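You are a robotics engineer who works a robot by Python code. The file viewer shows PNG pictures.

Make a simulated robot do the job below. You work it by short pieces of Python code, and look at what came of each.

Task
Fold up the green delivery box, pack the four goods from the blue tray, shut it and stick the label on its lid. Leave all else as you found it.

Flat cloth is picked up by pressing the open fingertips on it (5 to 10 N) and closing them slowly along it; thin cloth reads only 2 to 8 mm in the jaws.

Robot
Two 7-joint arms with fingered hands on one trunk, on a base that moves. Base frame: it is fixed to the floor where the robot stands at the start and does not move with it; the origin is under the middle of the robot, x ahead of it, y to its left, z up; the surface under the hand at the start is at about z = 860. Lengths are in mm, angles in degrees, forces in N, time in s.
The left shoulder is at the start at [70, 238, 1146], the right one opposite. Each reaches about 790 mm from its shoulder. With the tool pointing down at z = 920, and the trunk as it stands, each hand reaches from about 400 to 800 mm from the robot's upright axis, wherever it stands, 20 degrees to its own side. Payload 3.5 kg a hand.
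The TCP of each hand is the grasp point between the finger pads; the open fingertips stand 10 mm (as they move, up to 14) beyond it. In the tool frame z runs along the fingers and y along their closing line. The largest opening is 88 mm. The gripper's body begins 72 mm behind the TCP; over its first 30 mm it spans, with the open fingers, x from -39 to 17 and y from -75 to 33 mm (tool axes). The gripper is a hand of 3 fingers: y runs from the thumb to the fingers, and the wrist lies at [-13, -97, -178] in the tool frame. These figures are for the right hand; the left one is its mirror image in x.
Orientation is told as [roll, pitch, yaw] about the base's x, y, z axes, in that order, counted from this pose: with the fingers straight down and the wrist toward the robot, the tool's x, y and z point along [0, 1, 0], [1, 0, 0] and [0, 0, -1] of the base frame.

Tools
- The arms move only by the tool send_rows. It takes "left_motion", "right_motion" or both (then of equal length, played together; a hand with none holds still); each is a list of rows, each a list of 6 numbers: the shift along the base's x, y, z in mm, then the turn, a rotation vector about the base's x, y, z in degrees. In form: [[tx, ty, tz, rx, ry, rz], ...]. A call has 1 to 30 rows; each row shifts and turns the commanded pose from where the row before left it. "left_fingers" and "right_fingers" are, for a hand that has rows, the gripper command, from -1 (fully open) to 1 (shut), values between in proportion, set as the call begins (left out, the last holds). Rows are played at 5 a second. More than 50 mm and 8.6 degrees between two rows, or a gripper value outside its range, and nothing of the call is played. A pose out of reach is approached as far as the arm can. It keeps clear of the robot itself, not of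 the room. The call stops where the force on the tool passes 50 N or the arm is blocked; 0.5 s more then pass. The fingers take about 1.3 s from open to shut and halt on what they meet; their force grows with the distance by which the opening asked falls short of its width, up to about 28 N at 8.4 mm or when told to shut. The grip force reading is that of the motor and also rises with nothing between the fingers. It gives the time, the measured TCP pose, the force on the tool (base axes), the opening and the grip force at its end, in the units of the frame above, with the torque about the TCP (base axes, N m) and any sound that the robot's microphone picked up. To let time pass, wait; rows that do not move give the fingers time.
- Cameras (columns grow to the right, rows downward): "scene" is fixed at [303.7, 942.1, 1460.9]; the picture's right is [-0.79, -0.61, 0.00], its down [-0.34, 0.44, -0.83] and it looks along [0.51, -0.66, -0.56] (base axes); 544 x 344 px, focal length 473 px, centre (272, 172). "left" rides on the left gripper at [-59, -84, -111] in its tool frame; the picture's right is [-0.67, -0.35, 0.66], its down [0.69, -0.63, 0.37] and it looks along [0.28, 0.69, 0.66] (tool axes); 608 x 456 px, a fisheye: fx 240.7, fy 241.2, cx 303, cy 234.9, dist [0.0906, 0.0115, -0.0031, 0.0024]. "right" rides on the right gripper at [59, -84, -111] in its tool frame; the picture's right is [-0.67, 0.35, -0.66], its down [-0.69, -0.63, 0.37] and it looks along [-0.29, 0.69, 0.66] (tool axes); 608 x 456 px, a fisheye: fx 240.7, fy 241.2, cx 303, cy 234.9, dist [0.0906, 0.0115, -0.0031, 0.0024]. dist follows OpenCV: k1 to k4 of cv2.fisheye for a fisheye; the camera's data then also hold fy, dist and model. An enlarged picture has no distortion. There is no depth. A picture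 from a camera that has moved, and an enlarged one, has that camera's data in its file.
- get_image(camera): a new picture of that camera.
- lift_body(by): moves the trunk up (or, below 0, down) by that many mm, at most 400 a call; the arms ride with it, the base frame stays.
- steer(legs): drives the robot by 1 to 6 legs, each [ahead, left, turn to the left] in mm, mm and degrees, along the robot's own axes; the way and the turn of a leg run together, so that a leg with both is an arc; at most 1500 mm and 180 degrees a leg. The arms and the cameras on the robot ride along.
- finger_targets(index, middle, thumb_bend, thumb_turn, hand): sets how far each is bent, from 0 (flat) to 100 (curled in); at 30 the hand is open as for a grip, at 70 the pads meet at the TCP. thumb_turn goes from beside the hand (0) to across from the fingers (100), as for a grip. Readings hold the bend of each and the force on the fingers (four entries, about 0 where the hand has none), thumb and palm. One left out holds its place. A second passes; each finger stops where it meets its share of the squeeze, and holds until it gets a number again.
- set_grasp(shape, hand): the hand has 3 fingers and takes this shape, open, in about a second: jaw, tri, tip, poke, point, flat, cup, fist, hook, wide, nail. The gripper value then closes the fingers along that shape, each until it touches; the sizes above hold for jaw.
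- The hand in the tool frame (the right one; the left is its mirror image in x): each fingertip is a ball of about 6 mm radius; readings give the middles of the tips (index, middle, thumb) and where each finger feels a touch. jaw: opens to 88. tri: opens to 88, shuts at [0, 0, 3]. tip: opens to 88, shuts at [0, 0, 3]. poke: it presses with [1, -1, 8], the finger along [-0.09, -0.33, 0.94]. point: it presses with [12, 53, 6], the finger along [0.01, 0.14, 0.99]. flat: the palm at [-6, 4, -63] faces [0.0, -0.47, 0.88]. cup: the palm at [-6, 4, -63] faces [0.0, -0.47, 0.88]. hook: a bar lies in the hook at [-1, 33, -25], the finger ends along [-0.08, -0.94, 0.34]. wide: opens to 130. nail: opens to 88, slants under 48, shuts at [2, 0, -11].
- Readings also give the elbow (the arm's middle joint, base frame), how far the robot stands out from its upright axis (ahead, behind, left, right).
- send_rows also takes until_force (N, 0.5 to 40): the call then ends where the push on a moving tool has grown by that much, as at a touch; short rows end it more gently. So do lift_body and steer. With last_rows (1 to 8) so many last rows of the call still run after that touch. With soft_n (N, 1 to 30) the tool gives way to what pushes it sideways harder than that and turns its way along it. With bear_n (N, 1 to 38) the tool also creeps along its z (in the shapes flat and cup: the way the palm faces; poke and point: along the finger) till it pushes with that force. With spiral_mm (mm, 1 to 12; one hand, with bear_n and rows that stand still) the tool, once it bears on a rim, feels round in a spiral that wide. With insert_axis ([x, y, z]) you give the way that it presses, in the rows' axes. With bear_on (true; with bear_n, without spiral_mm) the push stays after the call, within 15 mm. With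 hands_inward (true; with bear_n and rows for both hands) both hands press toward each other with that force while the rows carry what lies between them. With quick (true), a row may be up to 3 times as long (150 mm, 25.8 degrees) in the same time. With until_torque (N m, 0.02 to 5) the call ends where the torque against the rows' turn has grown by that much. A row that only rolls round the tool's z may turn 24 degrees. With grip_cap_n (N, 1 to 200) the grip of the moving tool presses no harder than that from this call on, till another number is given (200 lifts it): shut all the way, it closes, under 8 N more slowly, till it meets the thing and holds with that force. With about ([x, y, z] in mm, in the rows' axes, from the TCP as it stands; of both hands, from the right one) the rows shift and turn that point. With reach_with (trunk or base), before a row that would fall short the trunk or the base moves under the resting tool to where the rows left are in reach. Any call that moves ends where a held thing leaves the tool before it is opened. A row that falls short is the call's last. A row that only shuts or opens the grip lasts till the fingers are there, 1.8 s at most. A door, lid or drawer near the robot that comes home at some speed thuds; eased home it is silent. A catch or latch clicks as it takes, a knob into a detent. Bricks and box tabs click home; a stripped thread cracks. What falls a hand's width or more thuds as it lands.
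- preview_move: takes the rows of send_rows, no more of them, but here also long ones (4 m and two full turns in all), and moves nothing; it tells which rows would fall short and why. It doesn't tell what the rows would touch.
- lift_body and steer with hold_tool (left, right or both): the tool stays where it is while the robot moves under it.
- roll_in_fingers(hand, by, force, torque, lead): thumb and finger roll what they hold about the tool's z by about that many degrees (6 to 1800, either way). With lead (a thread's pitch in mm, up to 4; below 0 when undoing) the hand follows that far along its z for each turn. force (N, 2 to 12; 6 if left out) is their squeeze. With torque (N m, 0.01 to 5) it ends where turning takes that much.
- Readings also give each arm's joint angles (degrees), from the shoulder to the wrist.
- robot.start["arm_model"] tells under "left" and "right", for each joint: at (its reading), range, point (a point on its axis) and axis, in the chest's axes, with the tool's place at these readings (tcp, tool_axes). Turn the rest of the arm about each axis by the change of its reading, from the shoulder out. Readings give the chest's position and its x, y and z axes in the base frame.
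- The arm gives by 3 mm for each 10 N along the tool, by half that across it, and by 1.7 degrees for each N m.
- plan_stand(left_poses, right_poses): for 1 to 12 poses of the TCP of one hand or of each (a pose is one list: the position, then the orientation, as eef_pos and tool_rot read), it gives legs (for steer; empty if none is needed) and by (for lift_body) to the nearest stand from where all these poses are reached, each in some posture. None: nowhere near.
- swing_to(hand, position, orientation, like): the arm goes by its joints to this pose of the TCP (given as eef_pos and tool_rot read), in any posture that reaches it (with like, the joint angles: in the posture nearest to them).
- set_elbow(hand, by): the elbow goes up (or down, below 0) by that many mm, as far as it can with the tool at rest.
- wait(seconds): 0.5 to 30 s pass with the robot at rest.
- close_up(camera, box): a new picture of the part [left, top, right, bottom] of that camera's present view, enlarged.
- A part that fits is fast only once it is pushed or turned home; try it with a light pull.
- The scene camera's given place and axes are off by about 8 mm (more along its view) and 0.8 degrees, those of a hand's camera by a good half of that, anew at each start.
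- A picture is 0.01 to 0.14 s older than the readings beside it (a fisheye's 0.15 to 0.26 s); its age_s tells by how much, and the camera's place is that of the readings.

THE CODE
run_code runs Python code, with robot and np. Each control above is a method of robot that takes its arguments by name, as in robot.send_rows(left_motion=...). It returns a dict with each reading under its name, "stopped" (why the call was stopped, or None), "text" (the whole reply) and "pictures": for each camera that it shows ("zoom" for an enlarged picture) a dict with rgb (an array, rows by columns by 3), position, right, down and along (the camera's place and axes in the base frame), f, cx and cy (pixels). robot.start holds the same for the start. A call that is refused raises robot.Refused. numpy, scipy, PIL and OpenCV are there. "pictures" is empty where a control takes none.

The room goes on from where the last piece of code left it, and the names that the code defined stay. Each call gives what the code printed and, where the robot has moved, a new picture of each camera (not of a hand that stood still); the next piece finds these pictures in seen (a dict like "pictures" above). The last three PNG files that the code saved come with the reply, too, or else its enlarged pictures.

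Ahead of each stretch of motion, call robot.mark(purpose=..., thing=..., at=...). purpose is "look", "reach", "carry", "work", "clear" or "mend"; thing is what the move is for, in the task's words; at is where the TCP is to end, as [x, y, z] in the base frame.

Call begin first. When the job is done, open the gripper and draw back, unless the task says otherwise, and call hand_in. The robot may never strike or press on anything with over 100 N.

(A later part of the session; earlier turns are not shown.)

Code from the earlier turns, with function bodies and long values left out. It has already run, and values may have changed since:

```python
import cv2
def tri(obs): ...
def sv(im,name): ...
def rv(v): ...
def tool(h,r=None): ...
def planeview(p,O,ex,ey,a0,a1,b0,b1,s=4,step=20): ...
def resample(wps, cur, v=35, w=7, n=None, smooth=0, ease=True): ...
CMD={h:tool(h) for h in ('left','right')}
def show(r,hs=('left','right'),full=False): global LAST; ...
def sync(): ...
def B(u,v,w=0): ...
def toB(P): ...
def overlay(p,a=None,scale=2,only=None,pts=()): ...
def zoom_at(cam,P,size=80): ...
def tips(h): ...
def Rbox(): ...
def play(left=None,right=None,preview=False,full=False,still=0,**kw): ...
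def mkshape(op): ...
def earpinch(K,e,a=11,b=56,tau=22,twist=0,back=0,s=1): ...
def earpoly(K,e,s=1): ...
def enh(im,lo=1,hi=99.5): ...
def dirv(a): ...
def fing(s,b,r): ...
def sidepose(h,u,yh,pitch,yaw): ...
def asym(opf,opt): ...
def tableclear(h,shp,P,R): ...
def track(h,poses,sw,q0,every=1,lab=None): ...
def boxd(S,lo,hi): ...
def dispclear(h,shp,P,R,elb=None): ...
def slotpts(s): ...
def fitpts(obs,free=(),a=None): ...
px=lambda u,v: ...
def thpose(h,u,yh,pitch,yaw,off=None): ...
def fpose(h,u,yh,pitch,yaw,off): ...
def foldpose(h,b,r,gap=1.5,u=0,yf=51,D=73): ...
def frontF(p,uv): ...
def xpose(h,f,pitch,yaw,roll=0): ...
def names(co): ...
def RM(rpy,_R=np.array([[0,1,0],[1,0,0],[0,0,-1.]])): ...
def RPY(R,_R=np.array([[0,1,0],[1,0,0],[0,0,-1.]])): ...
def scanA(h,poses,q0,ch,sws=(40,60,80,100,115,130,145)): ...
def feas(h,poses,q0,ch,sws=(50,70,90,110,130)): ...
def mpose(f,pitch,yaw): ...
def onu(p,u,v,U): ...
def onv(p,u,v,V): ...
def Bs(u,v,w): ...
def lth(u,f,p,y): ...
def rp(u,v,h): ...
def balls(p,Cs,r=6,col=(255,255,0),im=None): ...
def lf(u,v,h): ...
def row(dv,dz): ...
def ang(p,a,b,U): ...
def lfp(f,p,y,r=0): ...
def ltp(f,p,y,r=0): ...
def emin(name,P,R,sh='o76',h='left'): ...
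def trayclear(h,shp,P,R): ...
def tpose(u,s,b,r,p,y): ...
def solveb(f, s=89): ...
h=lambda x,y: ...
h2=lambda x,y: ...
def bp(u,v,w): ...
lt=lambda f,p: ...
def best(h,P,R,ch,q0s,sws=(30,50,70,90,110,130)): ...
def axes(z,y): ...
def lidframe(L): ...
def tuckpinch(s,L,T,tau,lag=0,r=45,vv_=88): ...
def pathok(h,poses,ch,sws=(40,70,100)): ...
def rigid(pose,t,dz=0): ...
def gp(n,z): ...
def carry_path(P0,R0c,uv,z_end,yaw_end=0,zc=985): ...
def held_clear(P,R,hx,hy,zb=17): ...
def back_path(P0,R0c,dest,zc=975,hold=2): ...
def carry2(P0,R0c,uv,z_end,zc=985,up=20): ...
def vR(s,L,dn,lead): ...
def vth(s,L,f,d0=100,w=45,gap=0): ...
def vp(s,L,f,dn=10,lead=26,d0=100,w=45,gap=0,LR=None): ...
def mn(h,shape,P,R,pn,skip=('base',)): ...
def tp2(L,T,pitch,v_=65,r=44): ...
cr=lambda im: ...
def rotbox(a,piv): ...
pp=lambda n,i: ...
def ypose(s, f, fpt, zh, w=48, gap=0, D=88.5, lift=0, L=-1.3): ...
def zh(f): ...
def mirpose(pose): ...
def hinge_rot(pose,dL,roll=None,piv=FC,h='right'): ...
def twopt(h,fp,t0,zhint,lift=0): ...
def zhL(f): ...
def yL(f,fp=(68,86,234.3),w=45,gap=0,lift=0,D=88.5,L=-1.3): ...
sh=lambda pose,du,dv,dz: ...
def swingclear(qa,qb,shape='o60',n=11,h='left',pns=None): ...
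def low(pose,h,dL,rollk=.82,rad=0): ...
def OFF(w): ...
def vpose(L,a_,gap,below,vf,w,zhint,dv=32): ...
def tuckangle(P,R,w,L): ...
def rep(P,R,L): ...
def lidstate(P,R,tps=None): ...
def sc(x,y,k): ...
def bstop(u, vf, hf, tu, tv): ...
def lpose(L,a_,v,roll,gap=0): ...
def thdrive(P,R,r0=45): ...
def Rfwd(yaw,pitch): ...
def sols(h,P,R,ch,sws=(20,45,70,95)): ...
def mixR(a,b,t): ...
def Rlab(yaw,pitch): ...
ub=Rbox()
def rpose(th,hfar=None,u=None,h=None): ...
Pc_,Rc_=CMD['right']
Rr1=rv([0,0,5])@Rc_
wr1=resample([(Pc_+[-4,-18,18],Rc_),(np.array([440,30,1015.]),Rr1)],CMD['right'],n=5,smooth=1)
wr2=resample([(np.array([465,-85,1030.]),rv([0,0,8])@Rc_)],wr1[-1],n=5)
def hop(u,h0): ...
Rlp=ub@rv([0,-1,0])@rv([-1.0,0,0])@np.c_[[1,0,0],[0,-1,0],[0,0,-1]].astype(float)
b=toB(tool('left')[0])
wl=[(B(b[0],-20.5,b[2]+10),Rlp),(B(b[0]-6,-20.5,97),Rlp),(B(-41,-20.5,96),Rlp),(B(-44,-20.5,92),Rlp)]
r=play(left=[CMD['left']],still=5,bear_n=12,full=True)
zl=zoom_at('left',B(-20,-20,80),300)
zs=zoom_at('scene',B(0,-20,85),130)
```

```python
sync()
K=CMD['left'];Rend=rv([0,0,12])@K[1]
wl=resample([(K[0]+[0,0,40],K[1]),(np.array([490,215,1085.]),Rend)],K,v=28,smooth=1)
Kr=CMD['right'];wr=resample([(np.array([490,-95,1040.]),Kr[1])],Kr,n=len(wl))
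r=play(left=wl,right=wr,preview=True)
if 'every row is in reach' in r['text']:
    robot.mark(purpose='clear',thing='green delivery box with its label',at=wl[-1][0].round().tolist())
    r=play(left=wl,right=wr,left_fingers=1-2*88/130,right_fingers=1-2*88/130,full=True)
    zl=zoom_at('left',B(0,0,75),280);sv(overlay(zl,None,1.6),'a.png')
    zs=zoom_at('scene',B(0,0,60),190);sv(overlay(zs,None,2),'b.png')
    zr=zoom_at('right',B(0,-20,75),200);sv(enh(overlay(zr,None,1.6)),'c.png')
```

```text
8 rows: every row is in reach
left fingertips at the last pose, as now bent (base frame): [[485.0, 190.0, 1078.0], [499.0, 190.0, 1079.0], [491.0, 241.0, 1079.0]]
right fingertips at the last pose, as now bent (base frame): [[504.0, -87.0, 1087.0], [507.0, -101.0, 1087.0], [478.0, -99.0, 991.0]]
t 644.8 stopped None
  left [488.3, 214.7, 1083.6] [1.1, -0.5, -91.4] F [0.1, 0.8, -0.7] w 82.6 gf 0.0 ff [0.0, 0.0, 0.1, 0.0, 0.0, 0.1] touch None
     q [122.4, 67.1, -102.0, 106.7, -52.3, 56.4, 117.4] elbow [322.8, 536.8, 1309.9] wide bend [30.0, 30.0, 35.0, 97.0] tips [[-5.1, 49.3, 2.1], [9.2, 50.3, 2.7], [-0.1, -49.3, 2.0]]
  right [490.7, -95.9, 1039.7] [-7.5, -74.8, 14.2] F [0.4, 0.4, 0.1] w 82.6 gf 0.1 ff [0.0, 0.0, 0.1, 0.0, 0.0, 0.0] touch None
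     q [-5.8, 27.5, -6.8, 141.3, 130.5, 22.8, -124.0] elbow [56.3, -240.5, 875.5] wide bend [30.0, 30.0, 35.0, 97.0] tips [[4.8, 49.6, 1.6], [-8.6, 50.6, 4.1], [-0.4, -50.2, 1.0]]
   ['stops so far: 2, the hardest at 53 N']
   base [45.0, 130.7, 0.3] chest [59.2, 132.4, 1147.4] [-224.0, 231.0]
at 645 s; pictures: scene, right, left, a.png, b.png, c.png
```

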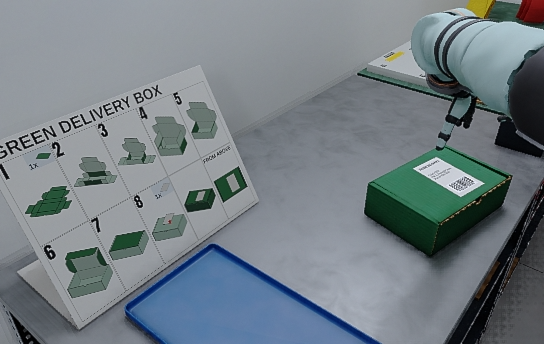

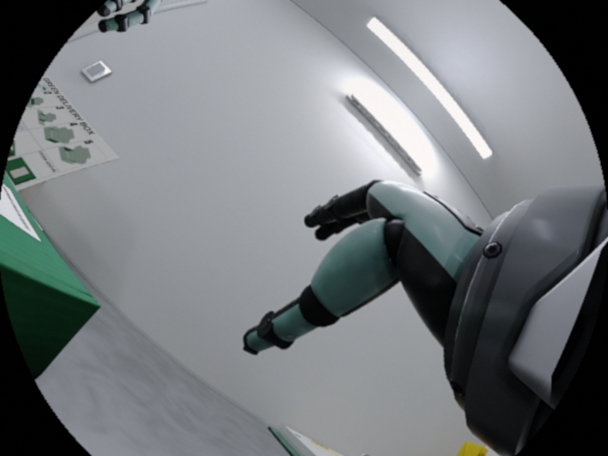

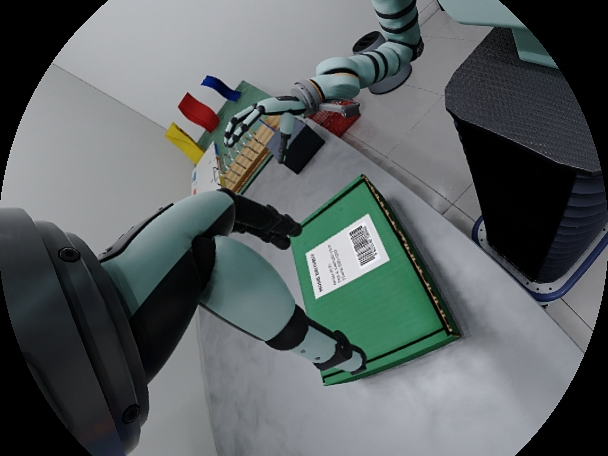

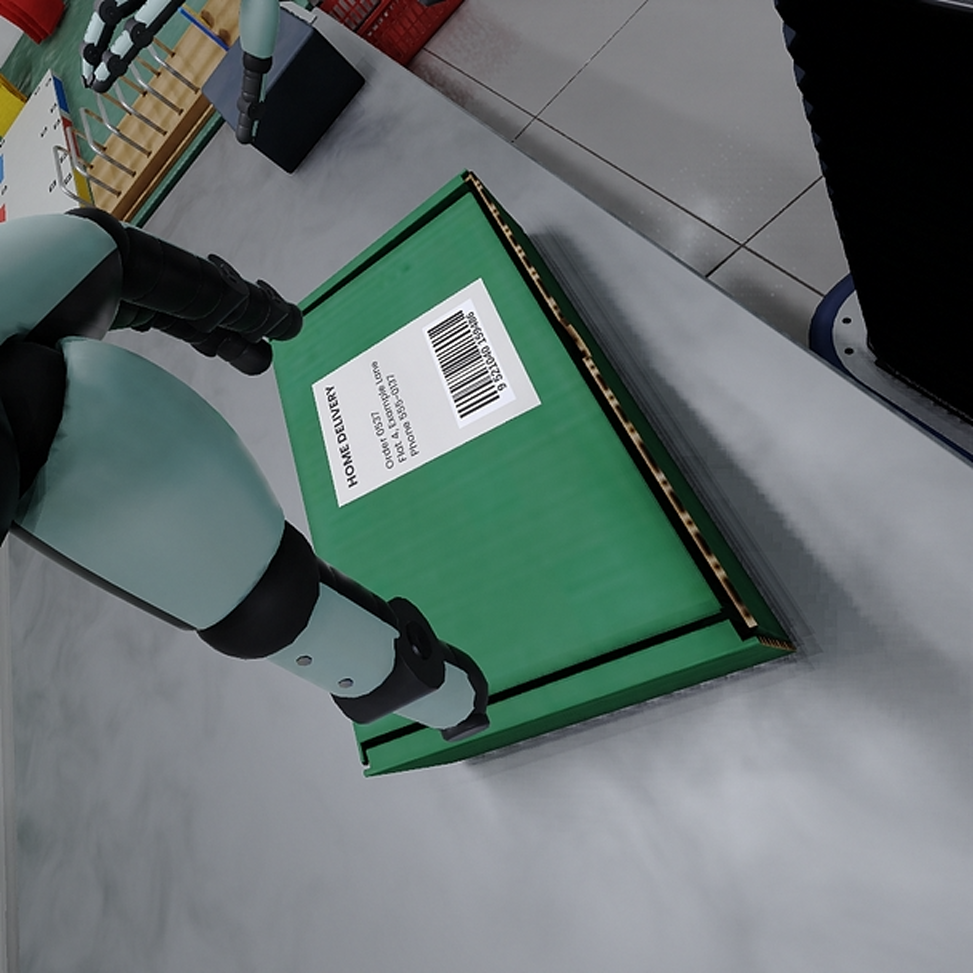

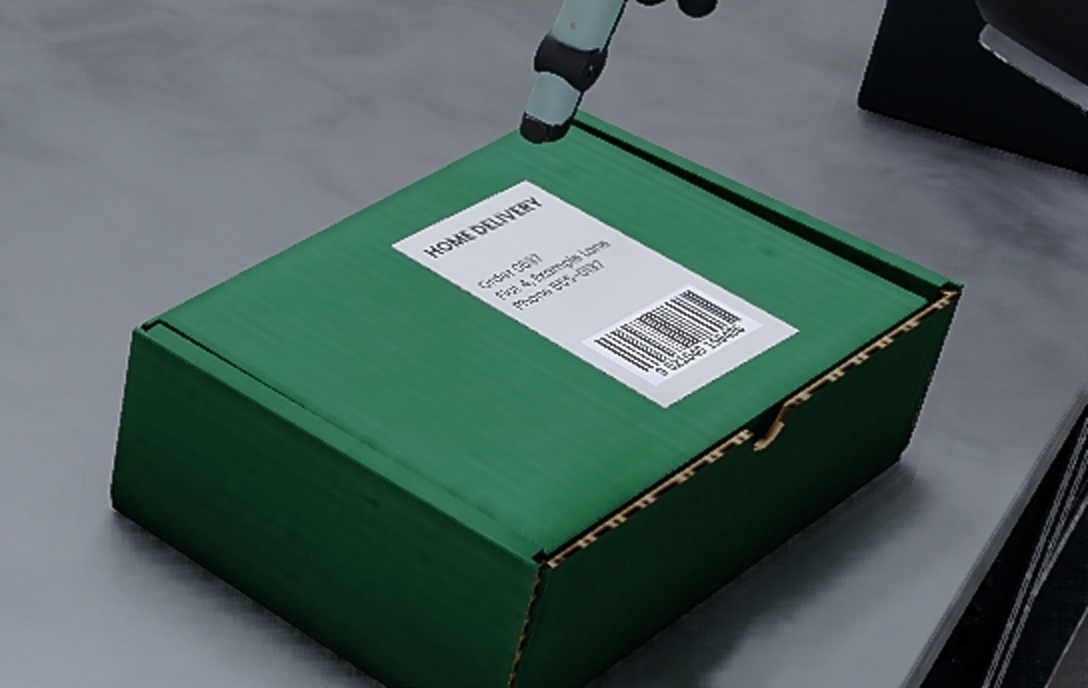

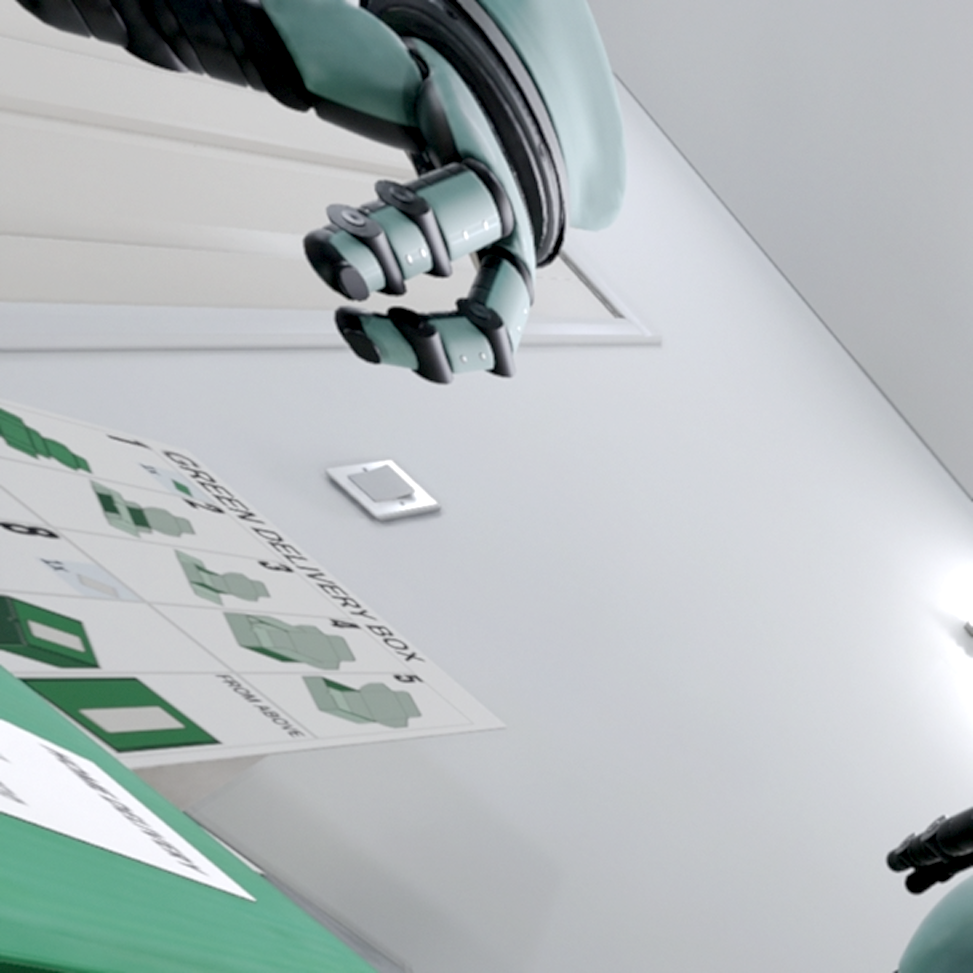

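```python
r=robot.wait(seconds=3);show(r)
zs_=zoom_at('scene',B(0,0,60),190);print('change in 3 s',np.abs(cv2.GaussianBlur(zs_['rgb'].astype(float)-zs['rgb'],(0,0),2)).max().round(1))
cs=[toB(tri([(zl,*sc(*a_,1.6)),(zs,*sc(*b_,2))])[0]) for a_,b_ in (((338,507),(391,245)),((312,384),(526,181)),((482,278),(799,330)),((541,404),(667,407)))]
cs=np.array(cs);print(cs.round(1),'centre',cs.mean(0).round(1),'yaw',np.degrees(np.arctan2(*(cs[0]+cs[1]-cs[2]-cs[3])[[1,0]])).round(1))
p0=robot.start['pictures']['scene']['rgb'];p1=robot.get_image(camera='scene')['pictures']['scene']['rgb']
sv(cv2.resize(np.vstack([p0,p1]),None,fx=1.8,fy=1.8,interpolation=cv2.INTER_CUBIC),'a.png')
sv(planeview(zs_,B(0,0,74.5),-Rbox()[:,1],-Rbox()[:,0],-135,135,-95,95,s=3.5),'b.png')
sv(enh(overlay(zoom_at('left',B(0,-20,75),110),None,1.5)),'c.png')
```

```text
t 647.8 stopped None
  left [488.3, 214.7, 1083.5] [1.1, -0.5, -91.4] F [0.7, -0.8, 0.1] w 82.6 gf 0.0 ff [0.0, 0.1, 0.1, 0.0, 0.0, 0.0] touch None
  right [490.7, -95.9, 1039.7] [-7.5, -74.8, 14.2] F [-0.8, 0.1, 0.0] w 82.6 gf 0.0 ff [0.1, 0.1, 0.1, 0.0, 0.1, 0.0] touch None
   ['stops so far: 2, the hardest at 53 N']
change in 3 s 26.7
[[ 59.9  11.   74.8]
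 [ 56.8 -66.   73.9]
 [-59.2 -57.6  73.8]
 [-55.6  16.5  72.7]] centre [  0.5 -24.   73.8] yaw -3.4
at 648 s; pictures: scene, a.png, b.png, c.png
```

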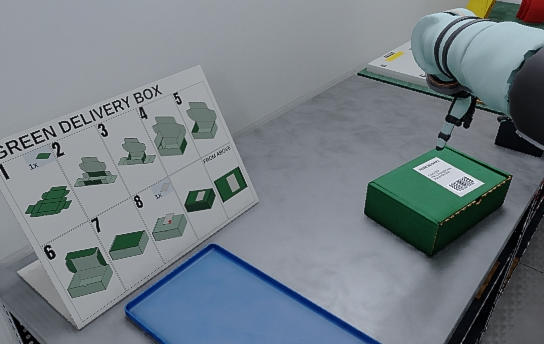

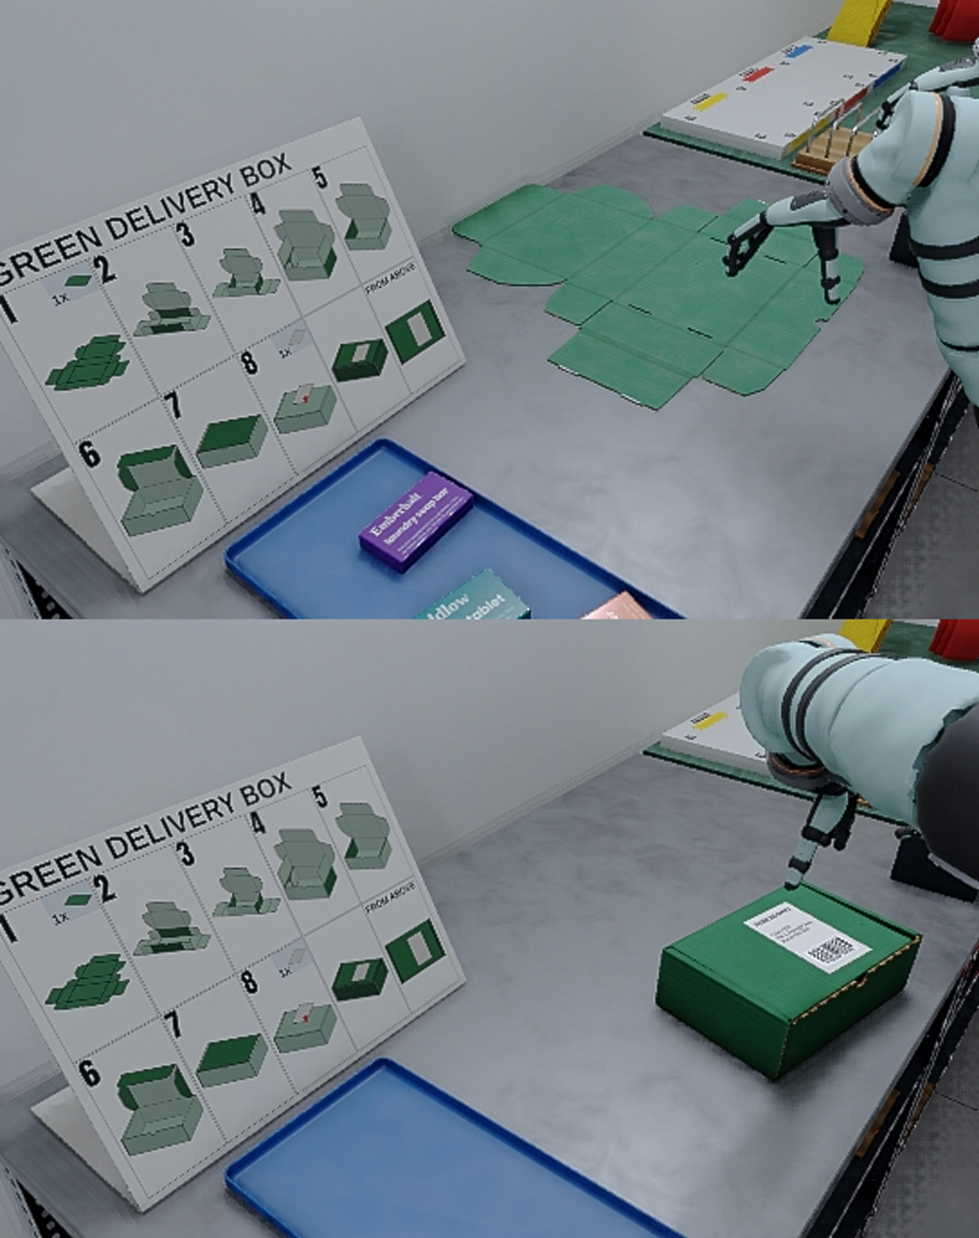

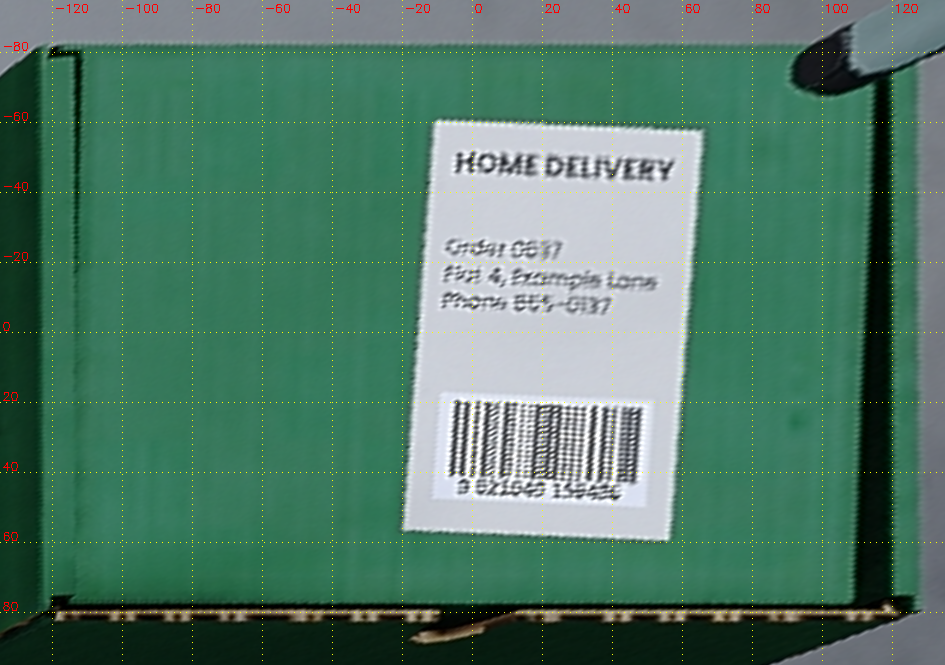

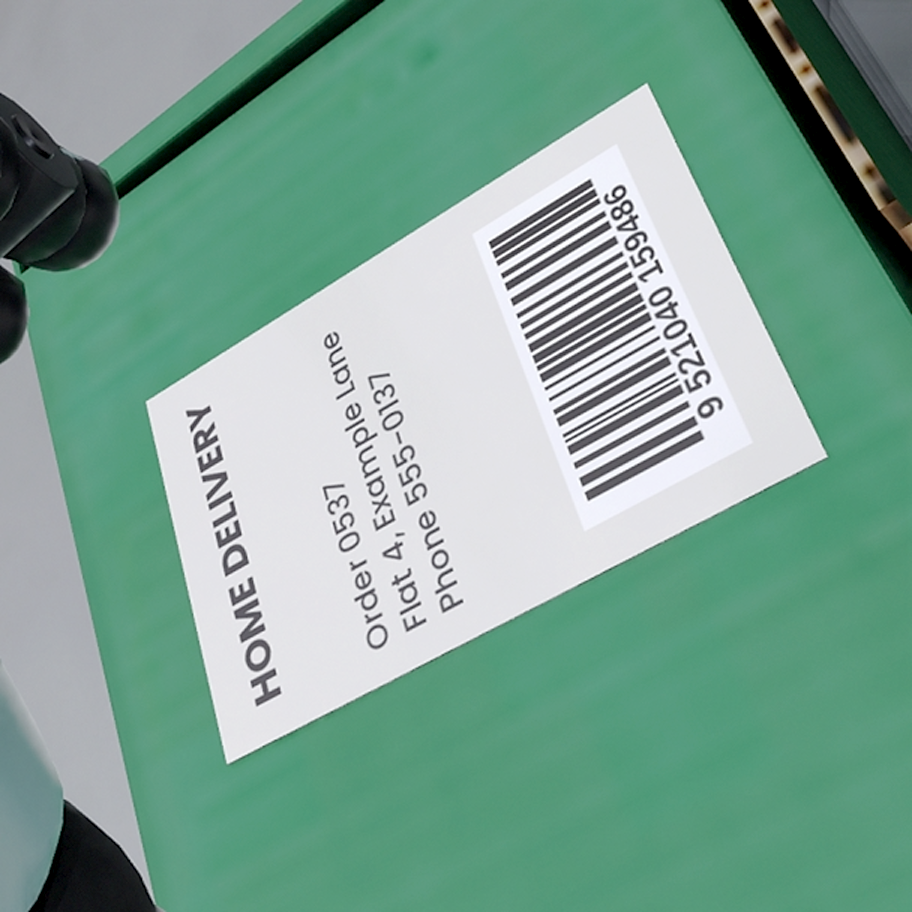

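```python
d=np.abs(cv2.GaussianBlur(zs_['rgb'].astype(float)-zs['rgb'],(0,0),2)).max(2);print(np.unravel_index(d.argmax(),d.shape),d[80:,:420].max().round(1),np.percentile(d,[50,99]).round(1))
g0=cv2.cvtColor(zs['rgb'],cv2.COLOR_RGB2GRAY).astype(np.float32);g1=cv2.cvtColor(zs_['rgb'],cv2.COLOR_RGB2GRAY).astype(np.float32)
for nm,(x0,y0,x1,y1) in dict(label=(185,80,410,215),lid_front_right=(420,120,490,175),lid_front_left=(235,250,310,305)).items():
    print(nm,np.round(cv2.phaseCorrelate(g0[y0:y1,x0:x1].copy(),g1[y0:y1,x0:x1].copy())[0],2))
sv(np.clip(d*8,0,255).astype(np.uint8),'a.png')
```

```text
(np.int64(322), np.int64(500)) 5.0 [0.4 2.6]
label [0.5 0.5]
lid_front_right [0. 0.]
lid_front_left [ 0.5 -0. ]
at 648 s; pictures: a.png
```

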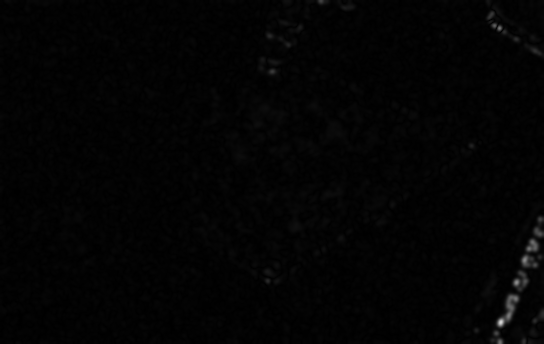

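Request:
hand_in()

```text
Handed in.
```

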